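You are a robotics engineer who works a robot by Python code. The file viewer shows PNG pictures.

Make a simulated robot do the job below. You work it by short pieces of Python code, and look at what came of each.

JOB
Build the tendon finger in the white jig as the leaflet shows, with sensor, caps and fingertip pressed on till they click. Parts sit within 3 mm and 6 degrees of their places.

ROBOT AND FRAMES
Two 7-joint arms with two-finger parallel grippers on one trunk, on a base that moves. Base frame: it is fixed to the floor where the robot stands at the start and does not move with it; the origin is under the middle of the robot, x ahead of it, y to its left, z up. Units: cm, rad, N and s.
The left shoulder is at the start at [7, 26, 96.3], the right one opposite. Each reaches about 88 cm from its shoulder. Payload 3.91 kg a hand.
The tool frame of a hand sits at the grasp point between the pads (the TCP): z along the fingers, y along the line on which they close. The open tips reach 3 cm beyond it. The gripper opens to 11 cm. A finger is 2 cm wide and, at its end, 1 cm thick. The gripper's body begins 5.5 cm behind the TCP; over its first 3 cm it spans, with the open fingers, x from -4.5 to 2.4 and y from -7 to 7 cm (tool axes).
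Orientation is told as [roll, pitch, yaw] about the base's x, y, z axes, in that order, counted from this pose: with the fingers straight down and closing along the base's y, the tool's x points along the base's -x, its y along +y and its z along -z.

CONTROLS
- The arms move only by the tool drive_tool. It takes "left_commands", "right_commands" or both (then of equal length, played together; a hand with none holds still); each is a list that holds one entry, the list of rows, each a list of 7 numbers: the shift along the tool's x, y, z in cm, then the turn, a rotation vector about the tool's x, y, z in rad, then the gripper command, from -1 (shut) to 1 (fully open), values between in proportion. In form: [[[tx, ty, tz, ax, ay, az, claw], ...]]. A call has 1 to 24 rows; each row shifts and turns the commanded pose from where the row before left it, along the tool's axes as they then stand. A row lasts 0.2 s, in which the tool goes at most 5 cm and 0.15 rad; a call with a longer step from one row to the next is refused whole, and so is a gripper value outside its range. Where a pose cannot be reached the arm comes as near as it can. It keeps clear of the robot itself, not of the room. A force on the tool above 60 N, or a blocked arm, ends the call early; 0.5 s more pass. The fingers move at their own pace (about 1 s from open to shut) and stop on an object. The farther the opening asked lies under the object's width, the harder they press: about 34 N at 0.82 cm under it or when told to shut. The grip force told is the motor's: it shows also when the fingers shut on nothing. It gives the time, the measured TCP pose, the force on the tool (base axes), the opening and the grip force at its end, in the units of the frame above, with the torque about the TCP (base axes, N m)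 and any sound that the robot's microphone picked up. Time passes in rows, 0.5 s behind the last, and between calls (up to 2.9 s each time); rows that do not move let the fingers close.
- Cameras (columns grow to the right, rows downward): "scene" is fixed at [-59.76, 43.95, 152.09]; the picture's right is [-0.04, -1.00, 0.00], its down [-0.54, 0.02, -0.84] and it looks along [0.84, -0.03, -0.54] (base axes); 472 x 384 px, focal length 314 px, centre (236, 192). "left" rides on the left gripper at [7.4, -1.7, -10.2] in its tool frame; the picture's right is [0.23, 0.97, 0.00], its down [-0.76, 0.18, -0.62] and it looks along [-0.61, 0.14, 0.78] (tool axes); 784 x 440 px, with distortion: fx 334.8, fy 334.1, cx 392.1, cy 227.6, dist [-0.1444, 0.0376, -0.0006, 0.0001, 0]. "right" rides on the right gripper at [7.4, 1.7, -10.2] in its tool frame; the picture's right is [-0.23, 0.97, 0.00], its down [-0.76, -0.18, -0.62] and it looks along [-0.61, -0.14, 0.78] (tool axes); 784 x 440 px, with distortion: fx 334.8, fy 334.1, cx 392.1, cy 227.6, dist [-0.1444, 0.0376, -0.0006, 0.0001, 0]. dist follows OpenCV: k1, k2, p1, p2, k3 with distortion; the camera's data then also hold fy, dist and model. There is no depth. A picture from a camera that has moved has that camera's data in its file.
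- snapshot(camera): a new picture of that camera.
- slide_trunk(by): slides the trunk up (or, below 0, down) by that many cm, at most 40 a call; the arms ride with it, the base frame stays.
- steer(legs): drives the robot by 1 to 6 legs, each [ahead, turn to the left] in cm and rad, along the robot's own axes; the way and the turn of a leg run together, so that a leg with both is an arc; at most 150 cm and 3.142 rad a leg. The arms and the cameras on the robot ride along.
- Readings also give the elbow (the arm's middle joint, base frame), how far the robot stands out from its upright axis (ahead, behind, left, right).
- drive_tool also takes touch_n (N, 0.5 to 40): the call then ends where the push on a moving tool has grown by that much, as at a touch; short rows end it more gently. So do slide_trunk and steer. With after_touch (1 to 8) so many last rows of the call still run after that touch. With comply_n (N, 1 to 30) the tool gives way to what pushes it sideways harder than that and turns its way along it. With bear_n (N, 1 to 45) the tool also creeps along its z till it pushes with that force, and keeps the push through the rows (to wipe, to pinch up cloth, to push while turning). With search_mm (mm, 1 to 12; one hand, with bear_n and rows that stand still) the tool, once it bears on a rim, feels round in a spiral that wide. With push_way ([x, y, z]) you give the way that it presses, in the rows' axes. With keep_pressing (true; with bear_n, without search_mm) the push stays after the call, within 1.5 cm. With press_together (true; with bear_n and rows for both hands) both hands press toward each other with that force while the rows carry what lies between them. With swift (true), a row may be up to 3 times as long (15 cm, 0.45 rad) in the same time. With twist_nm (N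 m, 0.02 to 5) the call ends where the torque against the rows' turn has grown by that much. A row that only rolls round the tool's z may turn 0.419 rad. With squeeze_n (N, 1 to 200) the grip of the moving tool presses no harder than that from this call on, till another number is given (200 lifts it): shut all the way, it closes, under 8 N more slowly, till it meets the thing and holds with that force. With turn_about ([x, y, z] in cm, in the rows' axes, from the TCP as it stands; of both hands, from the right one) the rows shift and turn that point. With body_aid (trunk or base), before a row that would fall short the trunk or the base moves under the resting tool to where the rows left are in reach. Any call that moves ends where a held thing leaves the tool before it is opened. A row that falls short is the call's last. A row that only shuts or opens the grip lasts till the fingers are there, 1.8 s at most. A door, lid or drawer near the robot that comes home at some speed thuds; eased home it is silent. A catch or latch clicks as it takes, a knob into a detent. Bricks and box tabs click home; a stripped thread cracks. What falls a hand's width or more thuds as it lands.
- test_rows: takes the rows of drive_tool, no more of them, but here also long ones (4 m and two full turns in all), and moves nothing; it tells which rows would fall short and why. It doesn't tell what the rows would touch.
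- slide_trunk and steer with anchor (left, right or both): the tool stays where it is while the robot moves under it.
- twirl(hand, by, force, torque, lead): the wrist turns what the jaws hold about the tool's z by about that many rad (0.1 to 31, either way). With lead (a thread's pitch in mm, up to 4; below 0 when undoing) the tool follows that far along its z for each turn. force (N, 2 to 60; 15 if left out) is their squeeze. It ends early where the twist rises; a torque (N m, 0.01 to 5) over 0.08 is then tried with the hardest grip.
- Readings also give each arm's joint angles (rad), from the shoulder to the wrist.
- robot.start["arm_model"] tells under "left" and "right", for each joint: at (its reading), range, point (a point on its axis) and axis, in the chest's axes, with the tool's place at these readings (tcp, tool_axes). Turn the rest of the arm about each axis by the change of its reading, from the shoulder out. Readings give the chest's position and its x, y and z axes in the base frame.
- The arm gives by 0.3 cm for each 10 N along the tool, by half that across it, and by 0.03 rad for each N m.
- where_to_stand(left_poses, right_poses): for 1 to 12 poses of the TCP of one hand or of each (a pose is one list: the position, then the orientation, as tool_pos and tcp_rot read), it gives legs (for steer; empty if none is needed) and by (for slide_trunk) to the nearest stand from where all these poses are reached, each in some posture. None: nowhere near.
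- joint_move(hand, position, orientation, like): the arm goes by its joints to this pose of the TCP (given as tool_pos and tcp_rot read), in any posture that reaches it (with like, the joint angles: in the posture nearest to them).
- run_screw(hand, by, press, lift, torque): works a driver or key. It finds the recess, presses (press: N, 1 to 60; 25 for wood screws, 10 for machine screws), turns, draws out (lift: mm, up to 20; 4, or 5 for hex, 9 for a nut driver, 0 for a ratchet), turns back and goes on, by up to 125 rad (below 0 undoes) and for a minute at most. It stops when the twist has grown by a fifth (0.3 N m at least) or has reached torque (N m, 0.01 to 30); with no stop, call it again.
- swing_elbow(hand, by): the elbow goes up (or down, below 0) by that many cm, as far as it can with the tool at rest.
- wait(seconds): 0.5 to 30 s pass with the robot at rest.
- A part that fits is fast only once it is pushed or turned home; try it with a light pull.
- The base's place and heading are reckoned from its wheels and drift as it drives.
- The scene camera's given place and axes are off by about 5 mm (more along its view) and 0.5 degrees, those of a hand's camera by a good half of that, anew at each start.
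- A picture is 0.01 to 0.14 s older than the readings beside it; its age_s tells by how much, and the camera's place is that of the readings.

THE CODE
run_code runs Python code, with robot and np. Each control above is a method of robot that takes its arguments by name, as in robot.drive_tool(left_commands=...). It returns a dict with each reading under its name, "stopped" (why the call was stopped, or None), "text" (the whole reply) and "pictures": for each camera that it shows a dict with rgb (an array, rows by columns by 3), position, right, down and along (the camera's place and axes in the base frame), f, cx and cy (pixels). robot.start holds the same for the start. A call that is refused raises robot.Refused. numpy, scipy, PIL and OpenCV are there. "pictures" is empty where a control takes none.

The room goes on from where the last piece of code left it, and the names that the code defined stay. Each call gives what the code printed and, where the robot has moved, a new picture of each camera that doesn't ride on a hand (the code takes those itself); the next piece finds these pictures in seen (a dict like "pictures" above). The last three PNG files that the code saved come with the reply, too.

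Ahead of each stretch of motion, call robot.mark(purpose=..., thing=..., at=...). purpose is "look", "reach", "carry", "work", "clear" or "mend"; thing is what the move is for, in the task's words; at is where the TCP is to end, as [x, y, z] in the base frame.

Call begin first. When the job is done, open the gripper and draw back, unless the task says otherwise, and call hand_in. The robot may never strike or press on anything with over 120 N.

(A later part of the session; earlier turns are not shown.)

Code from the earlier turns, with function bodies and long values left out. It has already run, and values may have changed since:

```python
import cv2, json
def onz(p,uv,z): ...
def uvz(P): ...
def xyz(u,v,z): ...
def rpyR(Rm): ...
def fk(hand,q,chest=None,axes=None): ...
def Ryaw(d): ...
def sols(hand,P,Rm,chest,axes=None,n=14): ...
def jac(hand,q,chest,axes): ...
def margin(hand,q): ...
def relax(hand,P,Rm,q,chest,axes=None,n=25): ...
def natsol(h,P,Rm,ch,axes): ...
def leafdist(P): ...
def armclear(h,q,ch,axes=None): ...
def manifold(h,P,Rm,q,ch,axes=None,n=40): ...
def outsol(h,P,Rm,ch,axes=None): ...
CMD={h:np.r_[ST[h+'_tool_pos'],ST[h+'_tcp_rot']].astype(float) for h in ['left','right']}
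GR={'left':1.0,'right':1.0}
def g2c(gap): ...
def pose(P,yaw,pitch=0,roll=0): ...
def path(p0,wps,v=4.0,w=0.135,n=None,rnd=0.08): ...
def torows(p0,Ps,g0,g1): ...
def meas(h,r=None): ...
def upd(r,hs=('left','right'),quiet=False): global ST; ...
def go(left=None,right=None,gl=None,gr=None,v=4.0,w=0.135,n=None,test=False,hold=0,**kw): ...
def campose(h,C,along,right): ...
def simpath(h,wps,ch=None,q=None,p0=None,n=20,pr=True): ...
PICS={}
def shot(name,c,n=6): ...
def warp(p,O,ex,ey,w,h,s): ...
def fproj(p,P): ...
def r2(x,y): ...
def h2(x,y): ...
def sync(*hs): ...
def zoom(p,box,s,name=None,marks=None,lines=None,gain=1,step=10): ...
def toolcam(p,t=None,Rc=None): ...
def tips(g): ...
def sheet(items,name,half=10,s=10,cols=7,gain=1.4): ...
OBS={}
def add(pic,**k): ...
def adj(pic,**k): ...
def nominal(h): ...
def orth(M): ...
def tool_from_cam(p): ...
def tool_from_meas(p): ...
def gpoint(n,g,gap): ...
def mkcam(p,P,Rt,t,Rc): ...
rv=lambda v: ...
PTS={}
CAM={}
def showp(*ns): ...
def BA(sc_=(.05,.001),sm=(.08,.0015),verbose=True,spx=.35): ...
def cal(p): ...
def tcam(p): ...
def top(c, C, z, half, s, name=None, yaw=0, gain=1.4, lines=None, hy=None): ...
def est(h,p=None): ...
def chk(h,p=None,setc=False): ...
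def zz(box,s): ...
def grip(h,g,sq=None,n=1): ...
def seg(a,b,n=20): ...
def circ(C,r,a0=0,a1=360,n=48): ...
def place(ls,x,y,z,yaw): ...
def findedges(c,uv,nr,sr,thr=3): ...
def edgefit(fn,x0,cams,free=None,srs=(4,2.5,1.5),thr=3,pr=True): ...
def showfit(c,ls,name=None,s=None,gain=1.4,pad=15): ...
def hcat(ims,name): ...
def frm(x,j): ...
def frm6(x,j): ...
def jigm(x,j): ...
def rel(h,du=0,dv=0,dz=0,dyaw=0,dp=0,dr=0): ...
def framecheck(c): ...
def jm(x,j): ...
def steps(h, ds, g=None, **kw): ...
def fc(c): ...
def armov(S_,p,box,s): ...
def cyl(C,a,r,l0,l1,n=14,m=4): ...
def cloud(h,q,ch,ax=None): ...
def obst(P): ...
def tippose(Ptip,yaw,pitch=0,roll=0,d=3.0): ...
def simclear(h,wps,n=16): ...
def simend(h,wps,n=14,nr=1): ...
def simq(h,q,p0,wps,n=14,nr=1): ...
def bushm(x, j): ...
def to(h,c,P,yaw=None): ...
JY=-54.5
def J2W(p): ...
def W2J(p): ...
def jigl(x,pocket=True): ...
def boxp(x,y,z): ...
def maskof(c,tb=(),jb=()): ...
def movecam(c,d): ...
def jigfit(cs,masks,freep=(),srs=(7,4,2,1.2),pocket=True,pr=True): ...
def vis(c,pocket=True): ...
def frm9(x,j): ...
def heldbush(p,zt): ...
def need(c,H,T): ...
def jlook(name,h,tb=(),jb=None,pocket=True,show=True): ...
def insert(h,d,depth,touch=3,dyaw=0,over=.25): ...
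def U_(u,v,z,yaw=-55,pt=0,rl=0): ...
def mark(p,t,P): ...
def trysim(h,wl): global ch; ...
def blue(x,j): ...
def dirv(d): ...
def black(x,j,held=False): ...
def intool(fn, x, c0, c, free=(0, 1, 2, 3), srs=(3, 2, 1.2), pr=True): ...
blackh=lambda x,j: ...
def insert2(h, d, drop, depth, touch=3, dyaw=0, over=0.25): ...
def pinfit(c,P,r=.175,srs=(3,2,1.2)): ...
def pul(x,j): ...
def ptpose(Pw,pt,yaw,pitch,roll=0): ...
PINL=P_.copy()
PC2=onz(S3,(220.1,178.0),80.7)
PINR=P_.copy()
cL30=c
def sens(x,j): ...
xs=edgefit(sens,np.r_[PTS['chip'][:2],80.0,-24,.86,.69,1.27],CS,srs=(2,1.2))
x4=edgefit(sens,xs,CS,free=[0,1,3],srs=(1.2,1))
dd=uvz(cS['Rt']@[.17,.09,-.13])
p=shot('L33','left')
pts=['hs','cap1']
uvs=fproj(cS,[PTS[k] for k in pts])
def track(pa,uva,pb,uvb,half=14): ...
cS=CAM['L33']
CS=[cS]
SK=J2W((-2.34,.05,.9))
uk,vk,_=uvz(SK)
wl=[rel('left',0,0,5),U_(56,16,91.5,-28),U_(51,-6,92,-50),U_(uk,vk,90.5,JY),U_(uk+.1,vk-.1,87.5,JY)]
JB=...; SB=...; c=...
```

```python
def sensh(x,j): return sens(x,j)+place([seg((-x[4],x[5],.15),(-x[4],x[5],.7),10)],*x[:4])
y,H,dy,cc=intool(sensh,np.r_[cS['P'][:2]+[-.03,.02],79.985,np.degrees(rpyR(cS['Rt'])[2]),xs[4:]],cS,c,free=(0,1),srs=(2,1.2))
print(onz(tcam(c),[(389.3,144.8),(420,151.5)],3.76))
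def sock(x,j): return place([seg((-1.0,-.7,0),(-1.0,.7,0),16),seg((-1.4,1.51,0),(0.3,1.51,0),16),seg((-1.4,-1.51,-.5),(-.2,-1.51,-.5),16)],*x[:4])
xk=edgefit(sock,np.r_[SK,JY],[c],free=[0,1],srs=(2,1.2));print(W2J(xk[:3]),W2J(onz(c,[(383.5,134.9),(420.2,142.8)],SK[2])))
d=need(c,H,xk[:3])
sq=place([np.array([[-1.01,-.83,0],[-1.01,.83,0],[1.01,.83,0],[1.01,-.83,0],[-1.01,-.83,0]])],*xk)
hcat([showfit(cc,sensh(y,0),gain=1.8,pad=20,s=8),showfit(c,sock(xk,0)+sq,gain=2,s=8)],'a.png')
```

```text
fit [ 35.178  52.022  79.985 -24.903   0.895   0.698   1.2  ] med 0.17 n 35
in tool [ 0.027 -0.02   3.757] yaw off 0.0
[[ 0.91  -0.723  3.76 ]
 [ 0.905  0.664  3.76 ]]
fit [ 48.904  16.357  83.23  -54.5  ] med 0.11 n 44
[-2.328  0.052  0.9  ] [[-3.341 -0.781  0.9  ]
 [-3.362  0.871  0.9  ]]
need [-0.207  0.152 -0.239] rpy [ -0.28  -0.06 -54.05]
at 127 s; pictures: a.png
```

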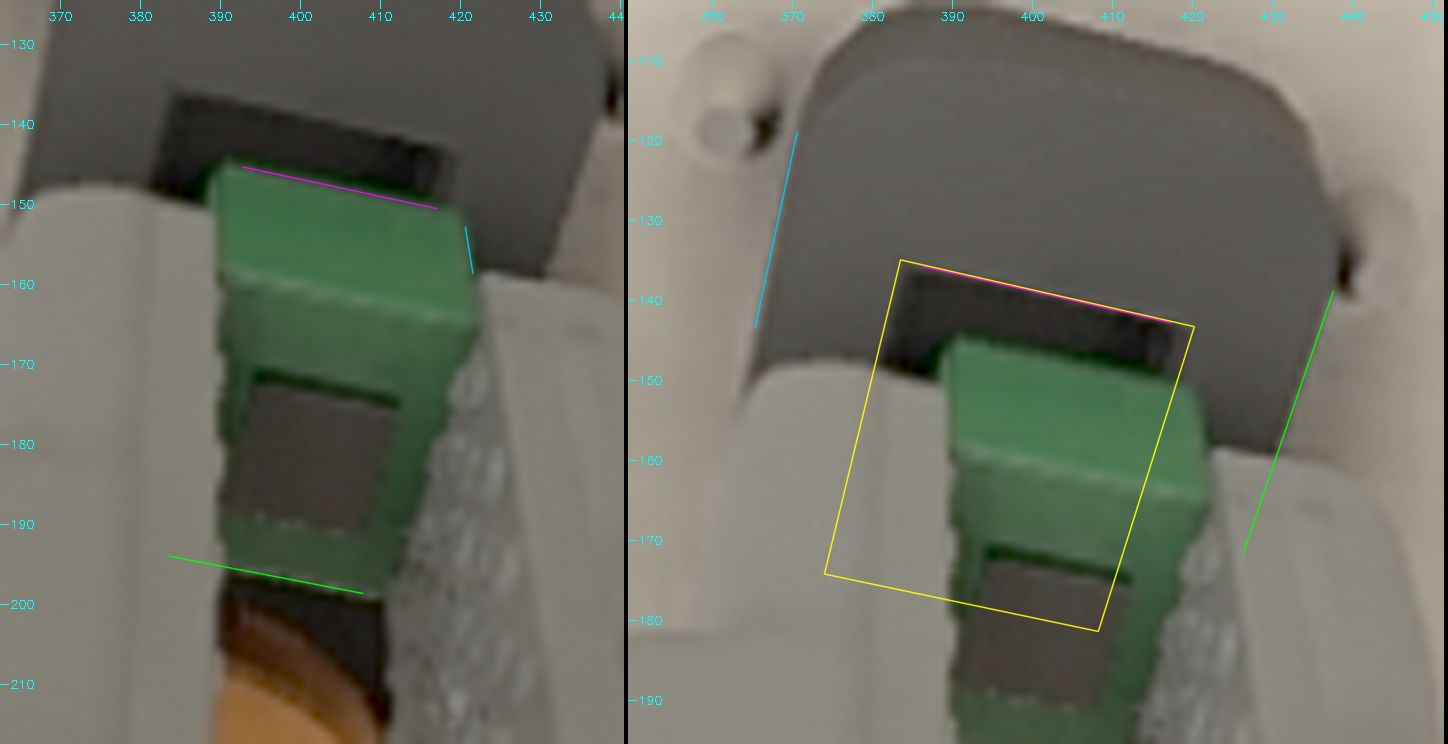

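```python
SK=xk[:3].copy()
r=steps('left',[(-.09,.06,0,-.35),(-.09,.06,0,-.35),(0,0,-.1),(0,0,-.12),(0,0,-.12),(0,0,-.12),(0,0,-.12),(0,0,-.12),(0,0,-.12),(0,0,-.12)],touch_n=3)
def slook(name):
    c=jlook(name,'left',SB,pocket=False,show=False)
    y_,H_,dy,cc=intool(sensh,y,cS,c,free=(0,1),srs=(2,1.2))
    d=need(c,H,SK);zoom(c,(350,100,460,230),8,'a.png',lines=[fproj(c,l) for l in sq],gain=1.8);return c,d
c,d=slook('L35')
```

```text
t 129.0 stopped: None {"left joints allow a turn about the tool's z of": [5.236, -0.873], 'heard': 'snap'} chest [12.33, -0.13, 133.78]
  left pos [48.89 16.35 86.46] uvz [ 49.426 -14.649  86.46 ] rpy [  0.     0.23 -55.18] err [ 0.072  0.014 -0.1    0.     0.004  0.   ] 
    F [0.1, 0.3, 1.0] T [-0.02, 0.01, 0.01] gap 1.28 gf 33.6 q [1.272, 0.387, -2.005, 1.976, -1.168, -0.463, 2.164]
jigfit [[ 0.038 -0.003  0.008  0.142 -0.058  0.199]] med 0.11 n [116]
tcp in jig [-2.314  0.046  4.167]
fit [ 35.322  52.012  79.985 -24.903   0.895   0.698   1.2  ] med 0.29 n 35
in tool [-0.107  0.032  3.758] yaw off 0.0
need [ 0.023 -0.026  0.49 ] rpy [  0.04   0.21 -55.13]
at 129 s; pictures: scene, a.png
```

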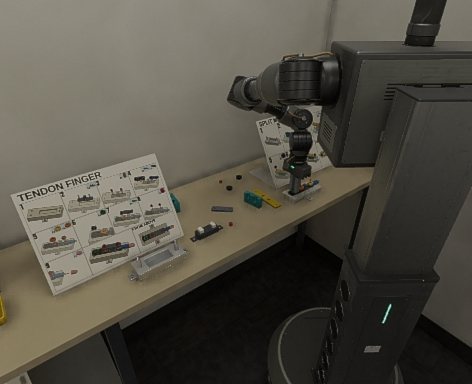

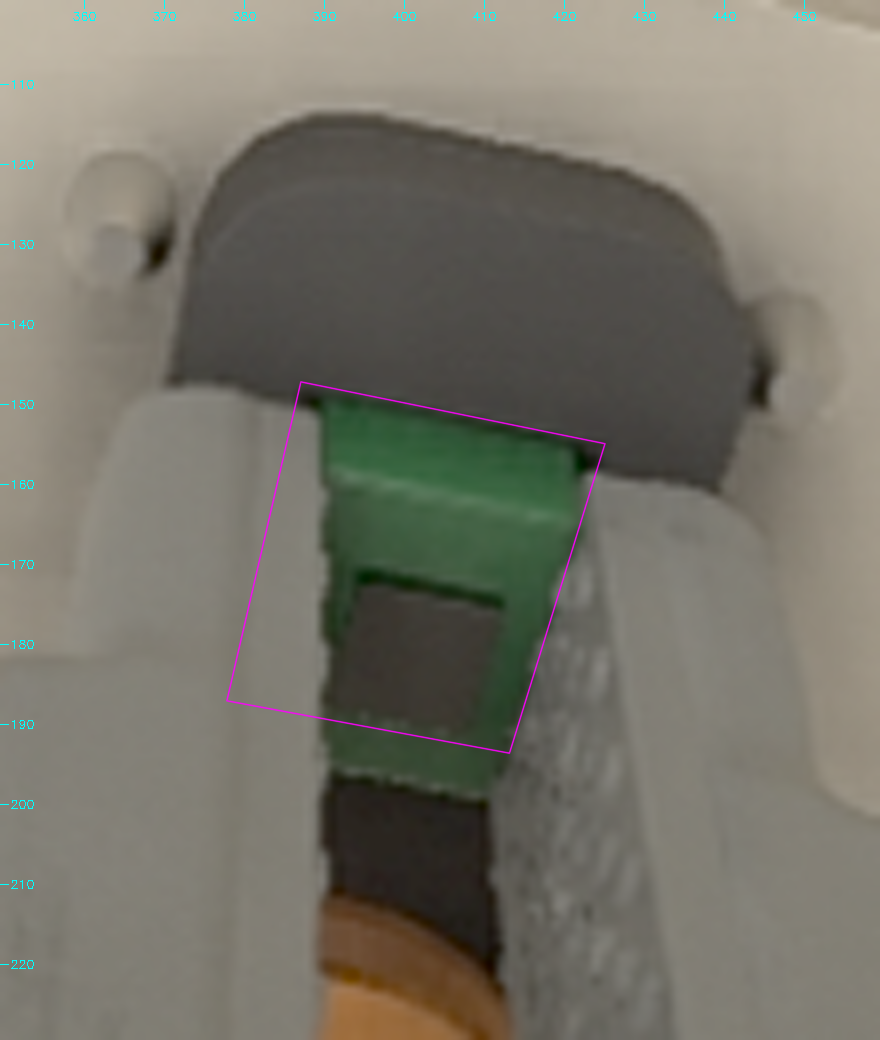

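```python
mark('work','green sensor',rel('left',0,0,-.15))
r=steps('left',[(0,0,-.1)]*7,touch_n=12);print(r['text'][-400:])
c,d=slook('L36')
```

```text
t 130.9 stopped: stopped in row 7 (left hand): the force on the tool changed by as much as was asked; the commanded pose now lies on the row's line, as far along as the tool got {"left joints allow a turn about the tool's z of": [5.236, -0.873], 'stopped in row 7 (left hand)': "the force on the tool changed by as much as was asked; the commanded pose now lies on the row's line, as far along as the tool got"} chest [12.35, -0.13, 133.76]
  left pos [48.89 16.34 86.43] uvz [ 49.421 -14.657  86.43 ] rpy [  0.06  -0.06 -55.06] err [ 0.072  0.004  0.57   0.001 -0.001  0.002] 
    F [-1.1, -0.2, -0.7] T [-0.02, 0.0, 0.01] gap 1.28 gf 33.8 q [1.269, 0.389, -2.004, 1.979, -1.168, -0.469, 2.166]
runk travel left (down, up): [-84.9, 9.1]
robot x, y, heading: [12.18, -0.22, -0.004]
stands out: [71.7, 28.4, 44.9, 48.8]
chest position: [12.35, -0.13, 133.76]
chest axes: [[1.0, -0.0002, -0.0001], [0.0002, 1.0, 0.0], [0.0001, 0.0, 1.0]]
stopped in row 7 (left hand): the force on the tool changed by as much as was asked; the commanded pose now lies on the row's line, as far along as the tool got
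jigfit [[ 0.089  0.091 -0.034  0.39  -0.207  0.086]] med 0.16 n [116]
tcp in jig [-2.293  0.059  4.116]
fit [ 35.336  52.008  79.985 -24.903   0.895   0.698   1.2  ] med 0.32 n 35
in tool [-0.122  0.034  3.758] yaw off 0.0
need [0.007 0.009 0.541] rpy [  0.08  -0.01 -55.04]
at 131 s; pictures: scene, a.png
```

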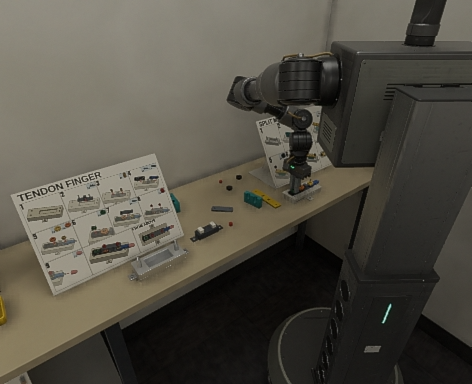

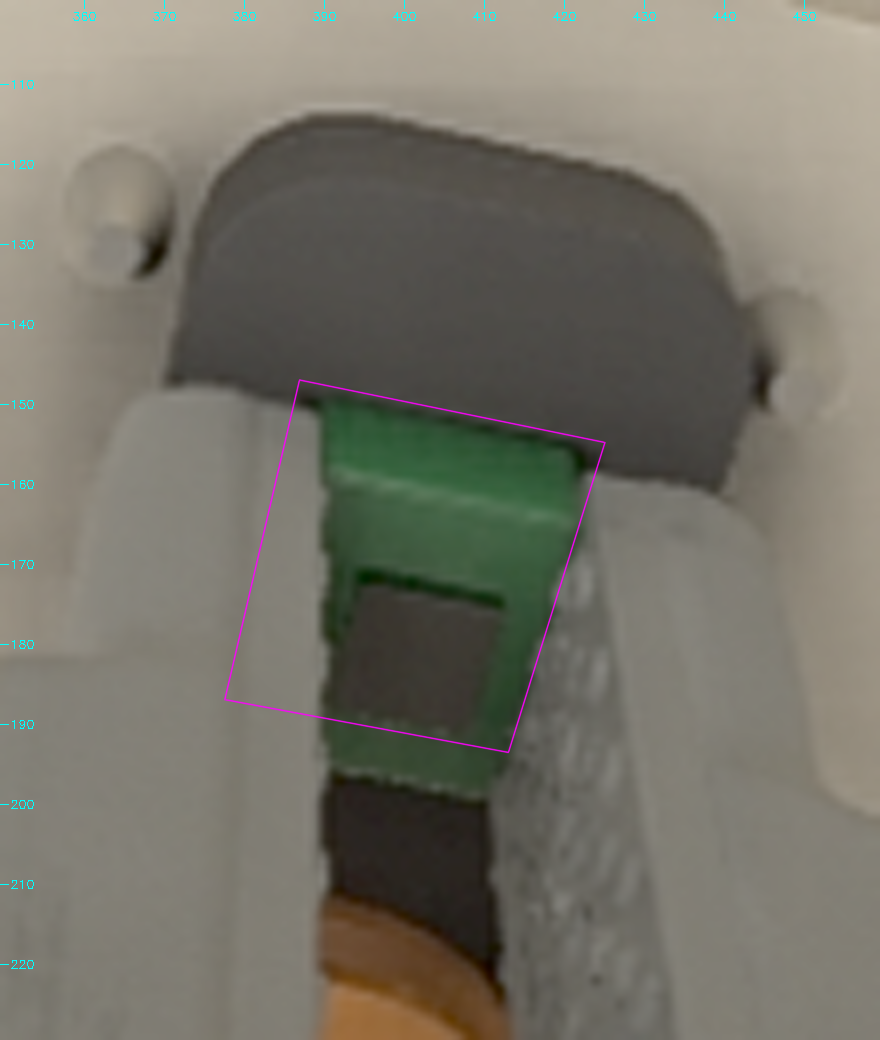

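```python
mark('clear','green sensor',rel('left',0,0,5))
grip('left',g2c(3.0))
p=shot('L37','left');zoom(p,(350,100,460,230),8,'b.png',gain=1.8)
CV=(PTS['ch1']+PTS['ch2'])/2;dd=PTS['ch1']-PTS['ch2'];ycv=np.degrees(np.arctan2(dd[1],dd[0]));uc,vc,_=uvz(CV);print(ycv)
wl=[rel('left',0,0,4.5),U_(52,-5,91.5,-65),U_(uc-1,vc-3,90.5,-93),U_(uc,vc,86.5,ycv)]
if trysim('left',wl):
    mark('reach','grey cover plate',xyz(uc,vc,83.2))
    go(left=wl,gl=g2c(4.0))
    p=shot('L38','left');chk('left',p);zoom(p,(250,20,550,280),4,'a.png',marks=fproj(cal(p),[PTS['ch1'],PTS['ch2']]))
```

```text
t 131.6 stopped: None {'left_mean force': [-0.12, 0.2, 0.12], 'right_mean force': [0.3, 0.13, -0.03], "left joints allow a turn about the tool's z of": [5.236, -0.873]} chest [12.35, -0.13, 133.78]
  left pos [48.77 16.4  86.44] uvz [ 49.357 -14.539  86.44 ] rpy [  0.06  -0.06 -55.06] err [-0.071  0.159 -0.041  0.001 -0.001  0.002] 
    F [-0.5, -0.3, -0.4] T [0.04, 0.01, -0.01] gap 2.99 gf 0.1 q [1.269, 0.389, -2.004, 1.981, -1.168, -0.471, 2.169]
-96.63981345602384
[ 1.07  1.31 -1.86  2.04 -0.9  -0.44  0.48] (0.0, array([10.8,  7. , 19.8, 16.4]), 0.12)
11 rows; every row is in reach
t 134.5 stopped: None {"left joints allow a turn about the tool's z of": [3.491, -2.443]} chest [12.35, -0.12, 133.81]
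  left pos [40.92 45.76 86.44] uvz [59.767 14.014 86.44 ] rpy [  0.23   0.   -96.37] err [-0.225 -0.166 -0.06   0.004  0.     0.005] 
    F [0.4, -0.5, -0.4] T [-0.01, -0.04, 0.0] gap 3.97 gf 0.0 q [1.234, 1.29, -2.094, 2.051, -0.812, -0.442, 0.499]
est left [40.839 45.747 86.386] [59.693 14.05  86.386] [  0.18   0.01 -96.32] minus cmd [-0.307 -0.178 -0.114] [0.18 0.01 0.32]
at 134 s; pictures: scene, b.png, a.png
```

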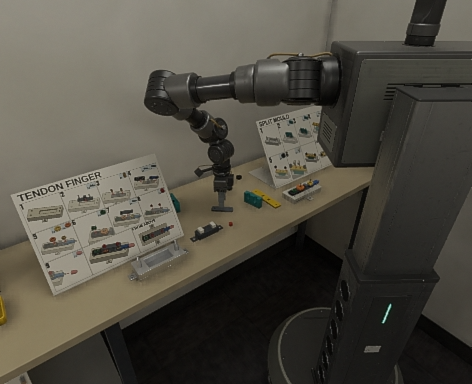

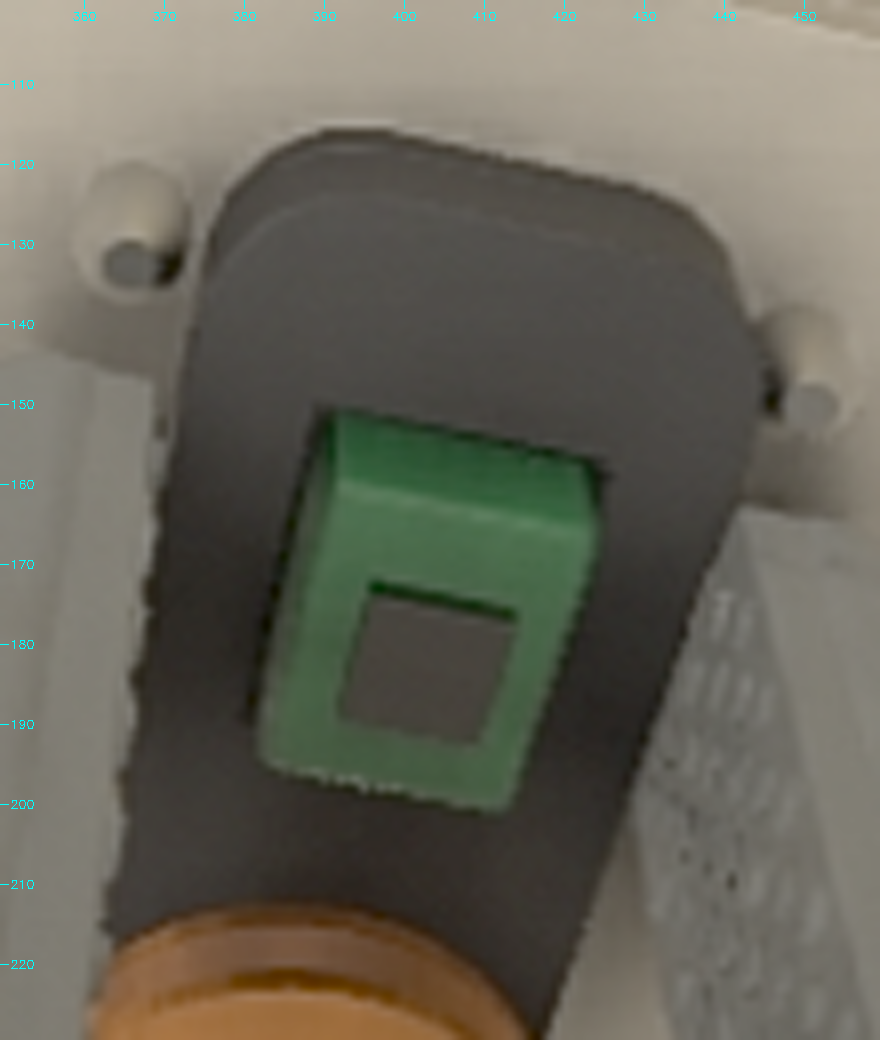

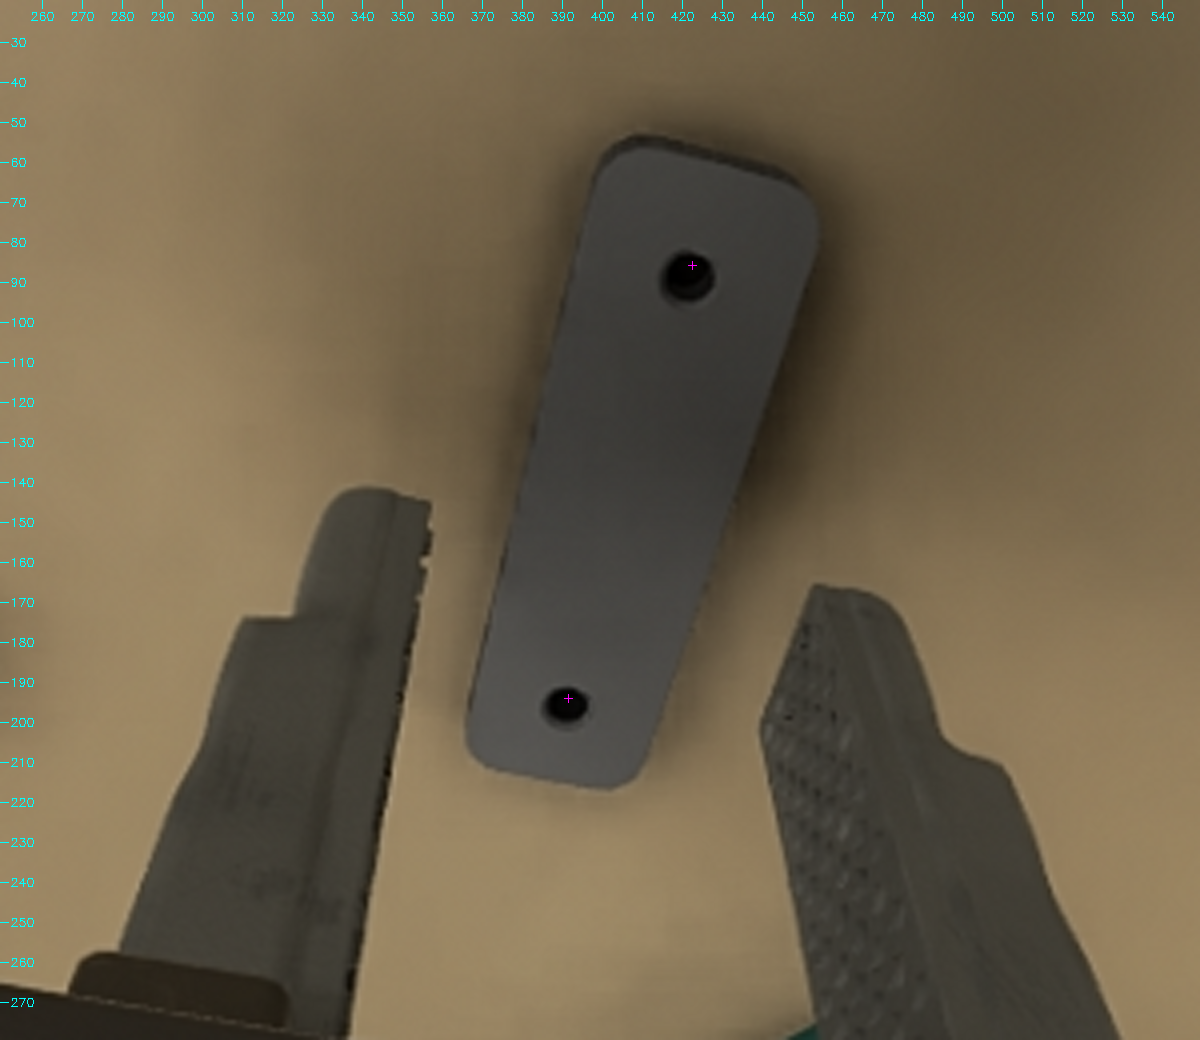

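```python
z4=zz((250,20),4);add('L38',ch2=z4(686,280),ch1=z4(565,708))
BA(sc_=(.1,.001),sm=(.09,.0012),verbose=False);c=CAM['L38'];print(c['P'],np.linalg.norm(PTS['ch1']-PTS['ch2']))
def cov(x,j):
    Lh,W=x[4:6];t=.7
    ls=[seg((-Lh,-.6,-t),(-Lh,.6,-t),16),seg((Lh,-.6,0),(Lh,.6,0),16),seg((-3.5,W,0),(-1.2,W,0),20),seg((-3.5,-W,-t),(-1.4,-W,-t),20),seg((1.8,W,0),(3.5,W,0),16)]
    return place(ls,*x[:4])
CV=(PTS['ch1']+PTS['ch2'])/2
xc=edgefit(cov,np.r_[CV,ycv,4.3,1.3],[c],free=[0,1,3,4,5],srs=(2,1.2));print(CV)
go(left=[to('left',c,[xc[0],xc[1],83.2],xc[3])],v=1.4)
p=shot('L39','left');chk('left',p);cC=cal(p)
x5=edgefit(cov,xc,[cC],free=[0,1,2,3],srs=(4,2,1.2));print(cC['Rt'].T@(x5[:3]-cC['P']))
holes=lambda x:place([circ((s*3,0,0),.38) for s in(-1,1)],*x[:4])
showfit(cC,cov(x5,0)+holes(x5),'a.png',s=5,pad=30);
```

```text
cost 181.2 dof 326
[40.868 45.893 86.377] 5.999339799913043
fit [ 41.169  45.932  80.718 -96.372   4.291   1.299] med 0.12 n 88
[41.136 45.913 80.718]
t 135.6 stopped: None {"left joints allow a turn about the tool's z of": [3.491, -2.443]} chest [12.36, -0.1, 133.81]
  left pos [41.37 45.88 83.23] uvz [60.204 13.854 83.23 ] rpy [  0.17   0.   -96.26] err [-0.077 -0.085 -0.093  0.003  0.     0.008] 
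    F [0.2, 0.4, 0.2] T [0.01, 0.02, 0.01] gap 3.97 gf 0.0 q [1.154, 1.23, -2.098, 1.955, -0.717, -0.436, 0.456]
est left [41.272 45.867 83.215] [60.117 13.9   83.215] [  0.16   0.01 -96.26] minus cmd [-0.175 -0.097 -0.107] [0.16 0.01 0.43]
fit [ 41.117  45.901  80.751 -96.554   4.291   1.299] med 0.11 n 87
[ 0.016 -0.164  2.463]
at 136 s; pictures: scene, a.png
```

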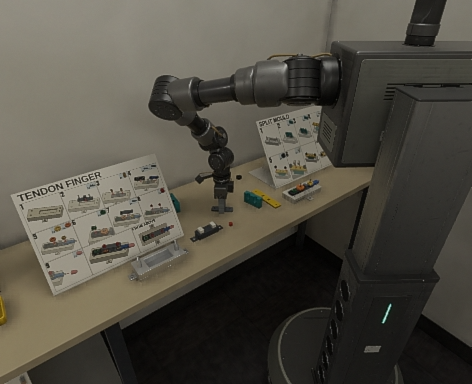

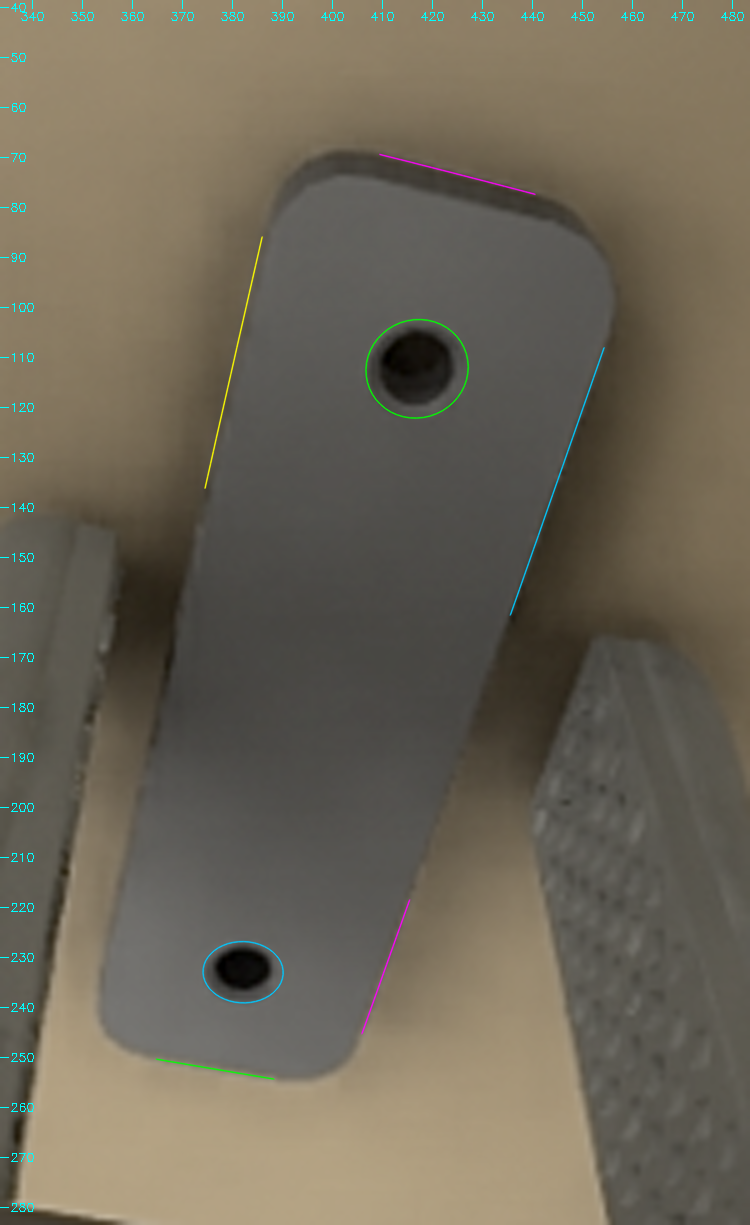

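```python
r=grip('left',-1,30);CMD['left']=est('left')
PM=(PINL+PINR)/2;um,vm,_=uvz(PM);dd=PINR-PINL;yp=np.degrees(np.arctan2(dd[1],dd[0]));print(W2J(PM),yp)
PINL=pinfit(cL30,PINL);PM=(PINL+PINR)/2;um,vm,_=uvz(PM);dd=PINR-PINL;yp=np.degrees(np.arctan2(dd[1],dd[0]));print(W2J(PM),yp,np.linalg.norm(dd))
wl=[rel('left',0,0,5),U_(58,9,92,-90),U_(51,-8,93,-62),U_(um,vm+.3,92.5,yp),U_(um,vm+.1,89.65,yp)]
if 2.4<r['left_finger_gap']<2.7 and trysim('left',wl):
    mark('carry','grey cover plate onto the two pins',xyz(um,vm,87.3))
    go(left=wl)
    CB=[boxp((-4.4,4.4),(-1.4,1.4),(2.4,3.3))]
    c=jlook('L40','left',CB,pocket=False)
    x6_=x5.copy();x6_[:3]=cC['P']+cC['Rt']@[.016,-.02,2.463]
    y,H,dy,cc=intool(cov,x6_,cC,c,srs=(2,1.2));showfit(cc,cov(y,0)+holes(y),'b.png',gain=1.5,pad=20)
    d=need(c,H+[0,0,.7],PM)
```

```text
t 136.6 stopped: None {'left_mean force': [-0.23, 0.04, 0.41], 'right_mean force': [0.31, -0.04, 0.28], "left joints allow a turn about the tool's z of": [3.491, -2.443]} chest [12.35, -0.11, 133.81]
  left pos [41.33 45.86 83.35] uvz [60.16 13.86 83.35] rpy [  0.17   0.   -96.26] err [-0.117 -0.105  0.027  0.003  0.     0.008] 
    F [-0.6, -0.6, 0.3] T [-0.02, 0.02, -0.02] gap 2.53 gf 29.4 q [1.155, 1.23, -2.098, 1.955, -0.719, -0.435, 0.456]
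[4.404 0.017 3.43 ] -54.82502231741027
fit [51.078 13.311 85.76 ] med 0.23 n 24
pin [1.414 0.053 3.43 ]
[4.405 0.027 3.43 ] -55.002481153716786 5.982428534005433
[ 1.45  0.21 -2.11  1.89 -1.06 -0.28  2.25] (0.0, array([11. ,  8. , 19.9, 16.4]), 0.14)
13 rows; every row is in reach
t 139.6 stopped: None {"left joints allow a turn about the tool's z of": [5.411, -0.873]} chest [12.39, -0.09, 133.78]
  left pos [52.49 10.81 89.52] uvz [ 49.198 -21.252  89.52 ] rpy [ -0.06   0.   -55.35] err [-0.246 -0.132 -0.13  -0.001  0.    -0.006] 
    F [0.1, -0.7, 0.3] T [0.01, 0.03, -0.03] gap 2.53 gf 29.2 q [1.386, 0.236, -2.011, 1.88, -1.159, -0.312, 2.224]
jigfit [[ 0.019  0.113 -0.028  0.253 -0.159 -1.113]] med 0.10 n [117]
tcp in jig [ 4.119 -0.143  7.192]
fit [ 41.263  45.894  80.714 -96.302   4.291   1.299] med 0.09 n 88
in tool [ 0.025 -0.019  2.501] yaw off -0.04441992749367785
need [ 0.197 -0.314 -0.561] rpy [ -0.11   0.06 -55.43]
at 140 s; pictures: scene, a.png, b.png
```

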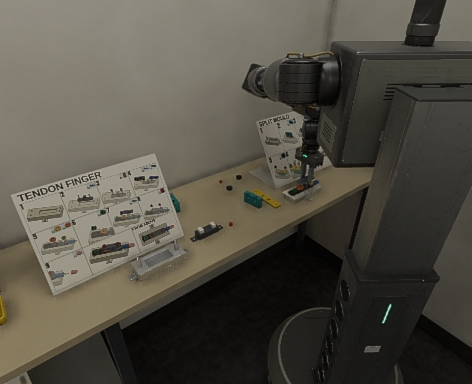

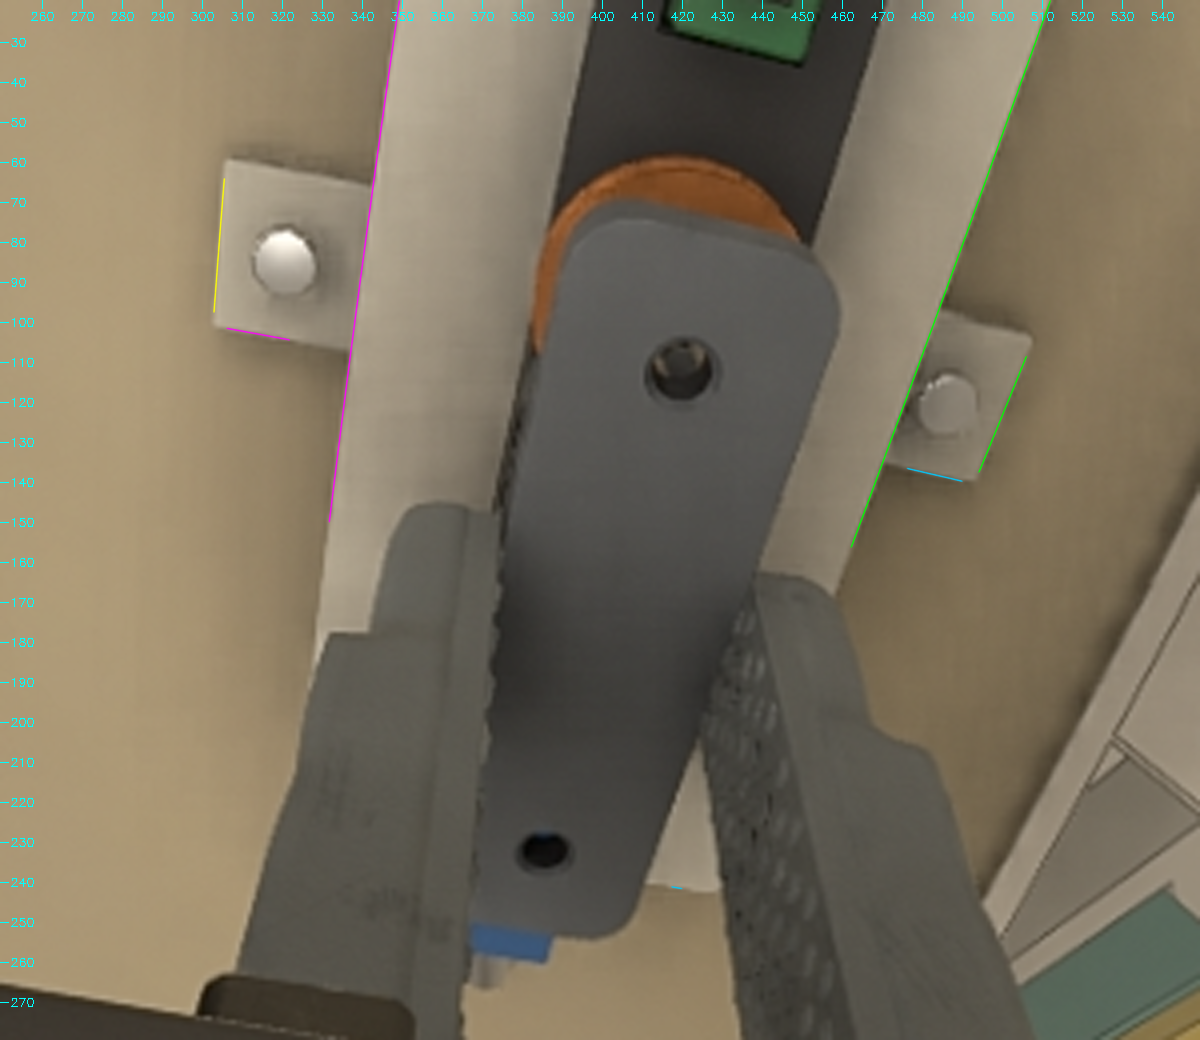

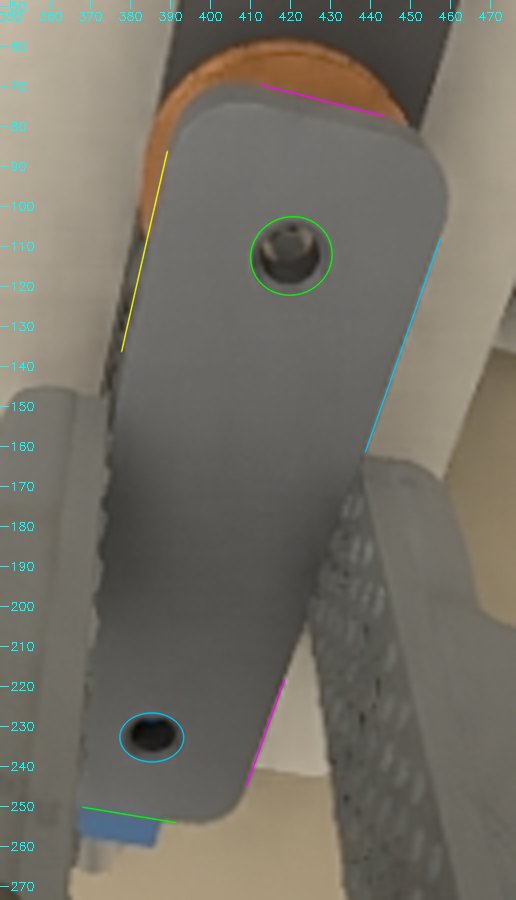

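```python
import inspect
mark('carry','cover',np.r_[PM[:2],87.3])
r=steps('left',[(.085,-.135,-.12,.2),(.085,-.135,-.12,.2)])
c=jlook('L41','left',[CB],pocket=False)
y2,H2,dy2,cc=intool(cov,y,cC,c)
print(H,H2)
d=need(c,H+[0,0,.7],PM)
```

```text
t 140.4 stopped: None {"left joints allow a turn about the tool's z of": [5.411, -0.873]} chest [12.16, -0.22, 133.91]
  left pos [52.86 10.85 89.28] uvz [ 49.524 -21.431  89.28 ] rpy [ -0.17   0.11 -54.89] err [-0.17   0.031 -0.13  -0.003  0.002 -0.005] 
    F [0.1, -0.7, 0.6] T [0.01, 0.01, 0.05] gap 2.53 gf 29.3 q [1.381, 0.234, -2.011, 1.862, -1.155, -0.309, 2.215]
jigfit [[-0.039  0.04  -0.023  0.199 -0.054 -0.765]] med 0.12 n [117]
tcp in jig [4.382 0.059 6.93 ]
fit [ 41.265  45.893  80.713 -96.302   4.291   1.299] med 0.08 n 88
in tool [ 0.024 -0.017  2.502] yaw off -0.04469494300082033
[ 0.025 -0.019  2.501] [ 0.024 -0.017  2.502]
need [-0.005 -0.058 -0.299] rpy [ -0.15   0.17 -54.91]
at 140 s; pictures: scene, a.png
```

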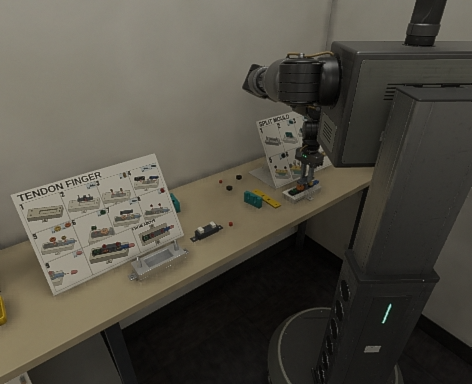

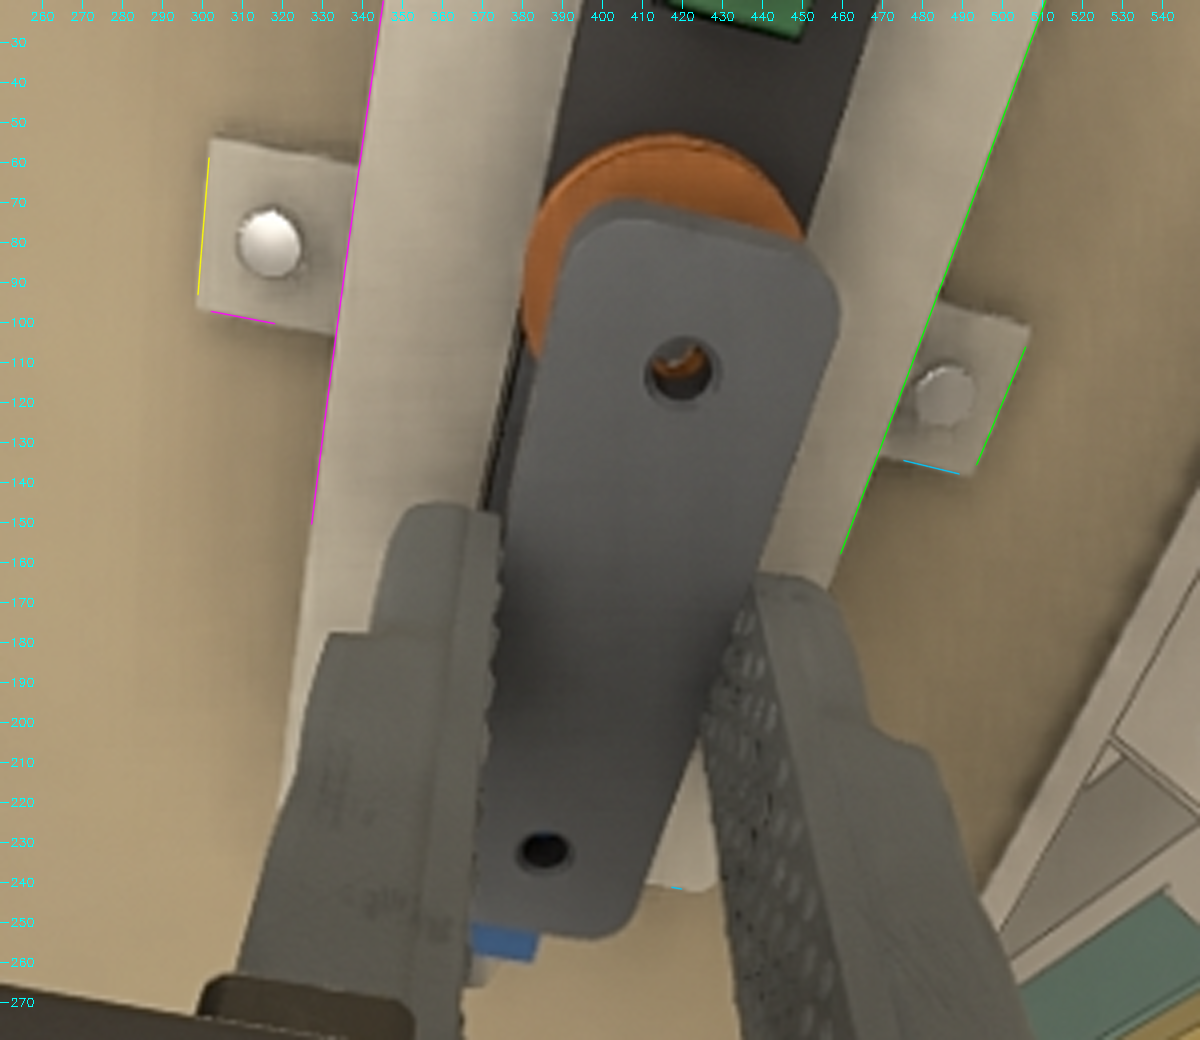

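```python
r=insert('left',d*np.array([.8,.6,1]),1.63,touch=3)
c=jlook('L42','left',[CB],pocket=False)
y2,H2,dy2,cc=intool(cov,y,cC,c)
d=need(c,H2+[0,0,.7],PM)
```

```text
12 rows
t 143.0 stopped: stopped in row 10 (left hand): the force on the tool changed by as much as was asked; the commanded pose now lies on the row's line, as far along as the tool got {"left joints allow a turn about the tool's z of": [5.236, -0.873], 'stopped in row 10 (left hand)': "the force on the tool changed by as much as was asked; the commanded pose now lies on the row's line, as far along as the tool got"} chest [12.15, -0.19, 133.91]
  left pos [52.78 10.9  87.58] uvz [ 49.487 -21.345  87.58 ] rpy [ -0.17   0.11 -54.89] err [-0.267  0.112  0.349 -0.003  0.002 -0.005] 
    F [-0.9, 0.4, 0.3] T [-0.04, -0.02, 0.02] gap 2.53 gf 29.7 q [1.346, 0.23, -2.021, 1.817, -1.133, -0.328, 2.175]
jigfit [[ 0.041  0.021 -0.04   0.236 -0.15  -0.596]] med 0.13 n [112]
tcp in jig [4.434 0.087 5.203]
fit [ 41.269  45.893  80.714 -96.388   4.291   1.299] med 0.13 n 88
in tool [ 0.024 -0.013  2.502] yaw off -0.13061446573146895
need [-0.042 -0.005  1.429] rpy [ -0.1    0.15 -54.93]
at 143 s; pictures: scene, a.png
```

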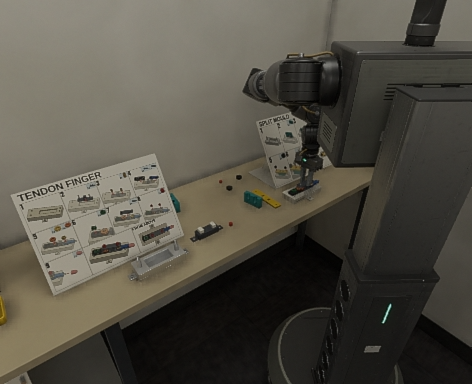

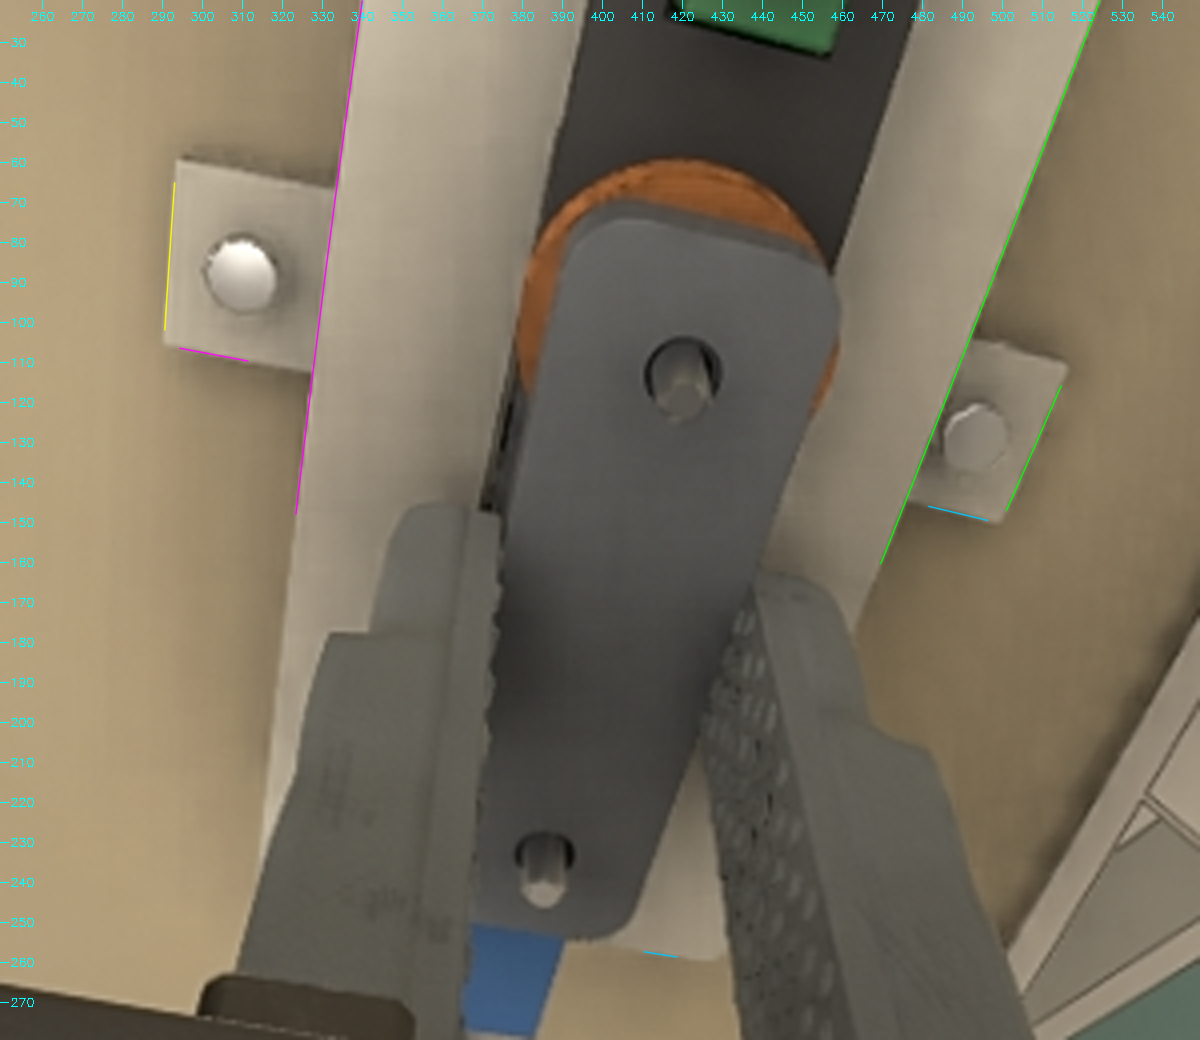

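```python
r=steps('left',[(0,0,-.1)]*4,touch_n=5)
c=jlook('L43','left',[CB],pocket=False)
y2,H2,dy2,cc=intool(cov,y,cC,c)
d=need(c,H2+[0,0,.7],PM)
```

```text
t 144.2 stopped: stopped in row 4 (left hand): the force on the tool changed by as much as was asked; the commanded pose now lies on the row's line, as far along as the tool got {"left joints allow a turn about the tool's z of": [5.236, -0.873], 'stopped in row 4 (left hand)': "the force on the tool changed by as much as was asked; the commanded pose now lies on the row's line, as far along as the tool got"} chest [12.14, -0.2, 133.9]
  left pos [52.78 10.93 87.58] uvz [ 49.504 -21.32   87.58 ] rpy [ -0.17   0.11 -54.89] err [-0.037  0.079  0.407 -0.003  0.002 -0.005] 
    F [-0.6, -0.6, 0.0] T [0.03, -0.03, 0.02] gap 2.53 gf 29.7 q [1.346, 0.232, -2.019, 1.817, -1.133, -0.328, 2.175]
jigfit [[ 0.047  0.017 -0.041  0.172 -0.079 -0.391]] med 0.12 n [113]
tcp in jig [4.411 0.1   5.203]
fit [ 41.268  45.893  80.714 -96.364   4.291   1.299] med 0.11 n 88
in tool [ 0.024 -0.014  2.501] yaw off -0.10662163994440732
need [-0.053 -0.027  1.428] rpy [ -0.11   0.13 -54.9 ]
at 144 s; pictures: scene, a.png
```

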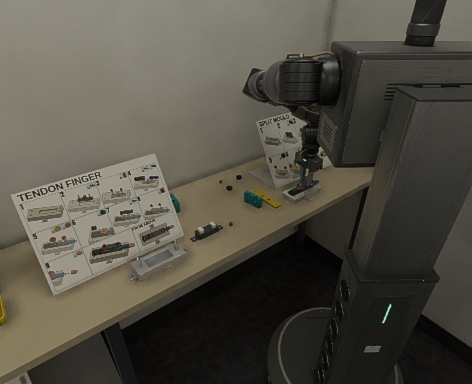

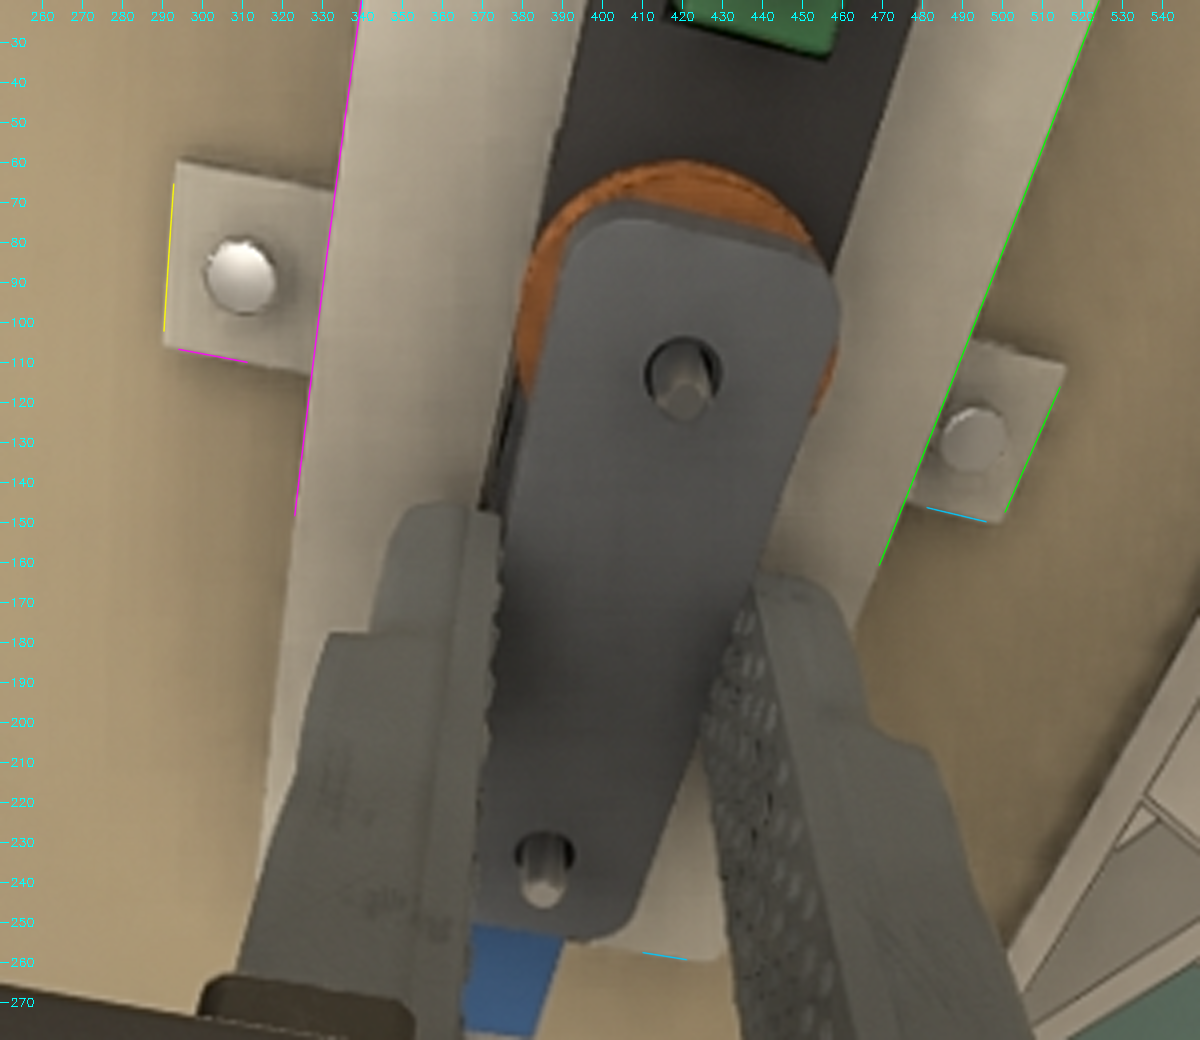

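```python
mark('clear','cover',rel('left',dz=4))
r=grip('left',g2c(3.6))
c=jlook('L44','left',[CB],pocket=False)
y2,H2,dy2,cc=intool(cov,y,cC,c)
d=need(c,H2+[0,0,.7],PM)
print(PTS['cap1'],uvz(PTS['cap1']),PC2,uvz(PC2),CMD['left'])
```

```text
t 145.1 stopped: None {'left_mean force': [-0.01, -0.05, 0.12], 'right_mean force': [-0.01, 0.0, -0.07], "left joints allow a turn about the tool's z of": [5.236, -0.873]} chest [12.16, -0.2, 133.91]
  left pos [52.85 11.01 87.45] uvz [ 49.607 -21.295  87.45 ] rpy [ -0.17   0.11 -54.89] err [ 0.041  0.129 -0.124 -0.003  0.002 -0.005] 
    F [0.5, -0.6, 0.0] T [-0.03, -0.02, -0.01] gap 3.62 gf 0.0 q [1.346, 0.234, -2.019, 1.817, -1.133, -0.328, 2.173]
jigfit [[ 0.082  0.011  0.03   0.305 -0.349 -0.184]] med 0.10 n [116]
tcp in jig [4.362 0.183 5.181]
fit [ 41.173  45.853  80.739 -96.251   4.291   1.299] med 0.16 n 88
in tool [-0.025 -0.104  2.476] yaw off 0.006373388761048204
need [-0.044 -0.028  1.425] rpy [ -0.13   0.15 -54.93]
[31.451 42.802 81.134] [50.313 17.022 81.134] [62.366 46.789 80.7  ] [77.925  2.556 80.7  ] [52.809 10.881 87.574  0.     0.    -0.953]
at 145 s; pictures: scene, a.png
```

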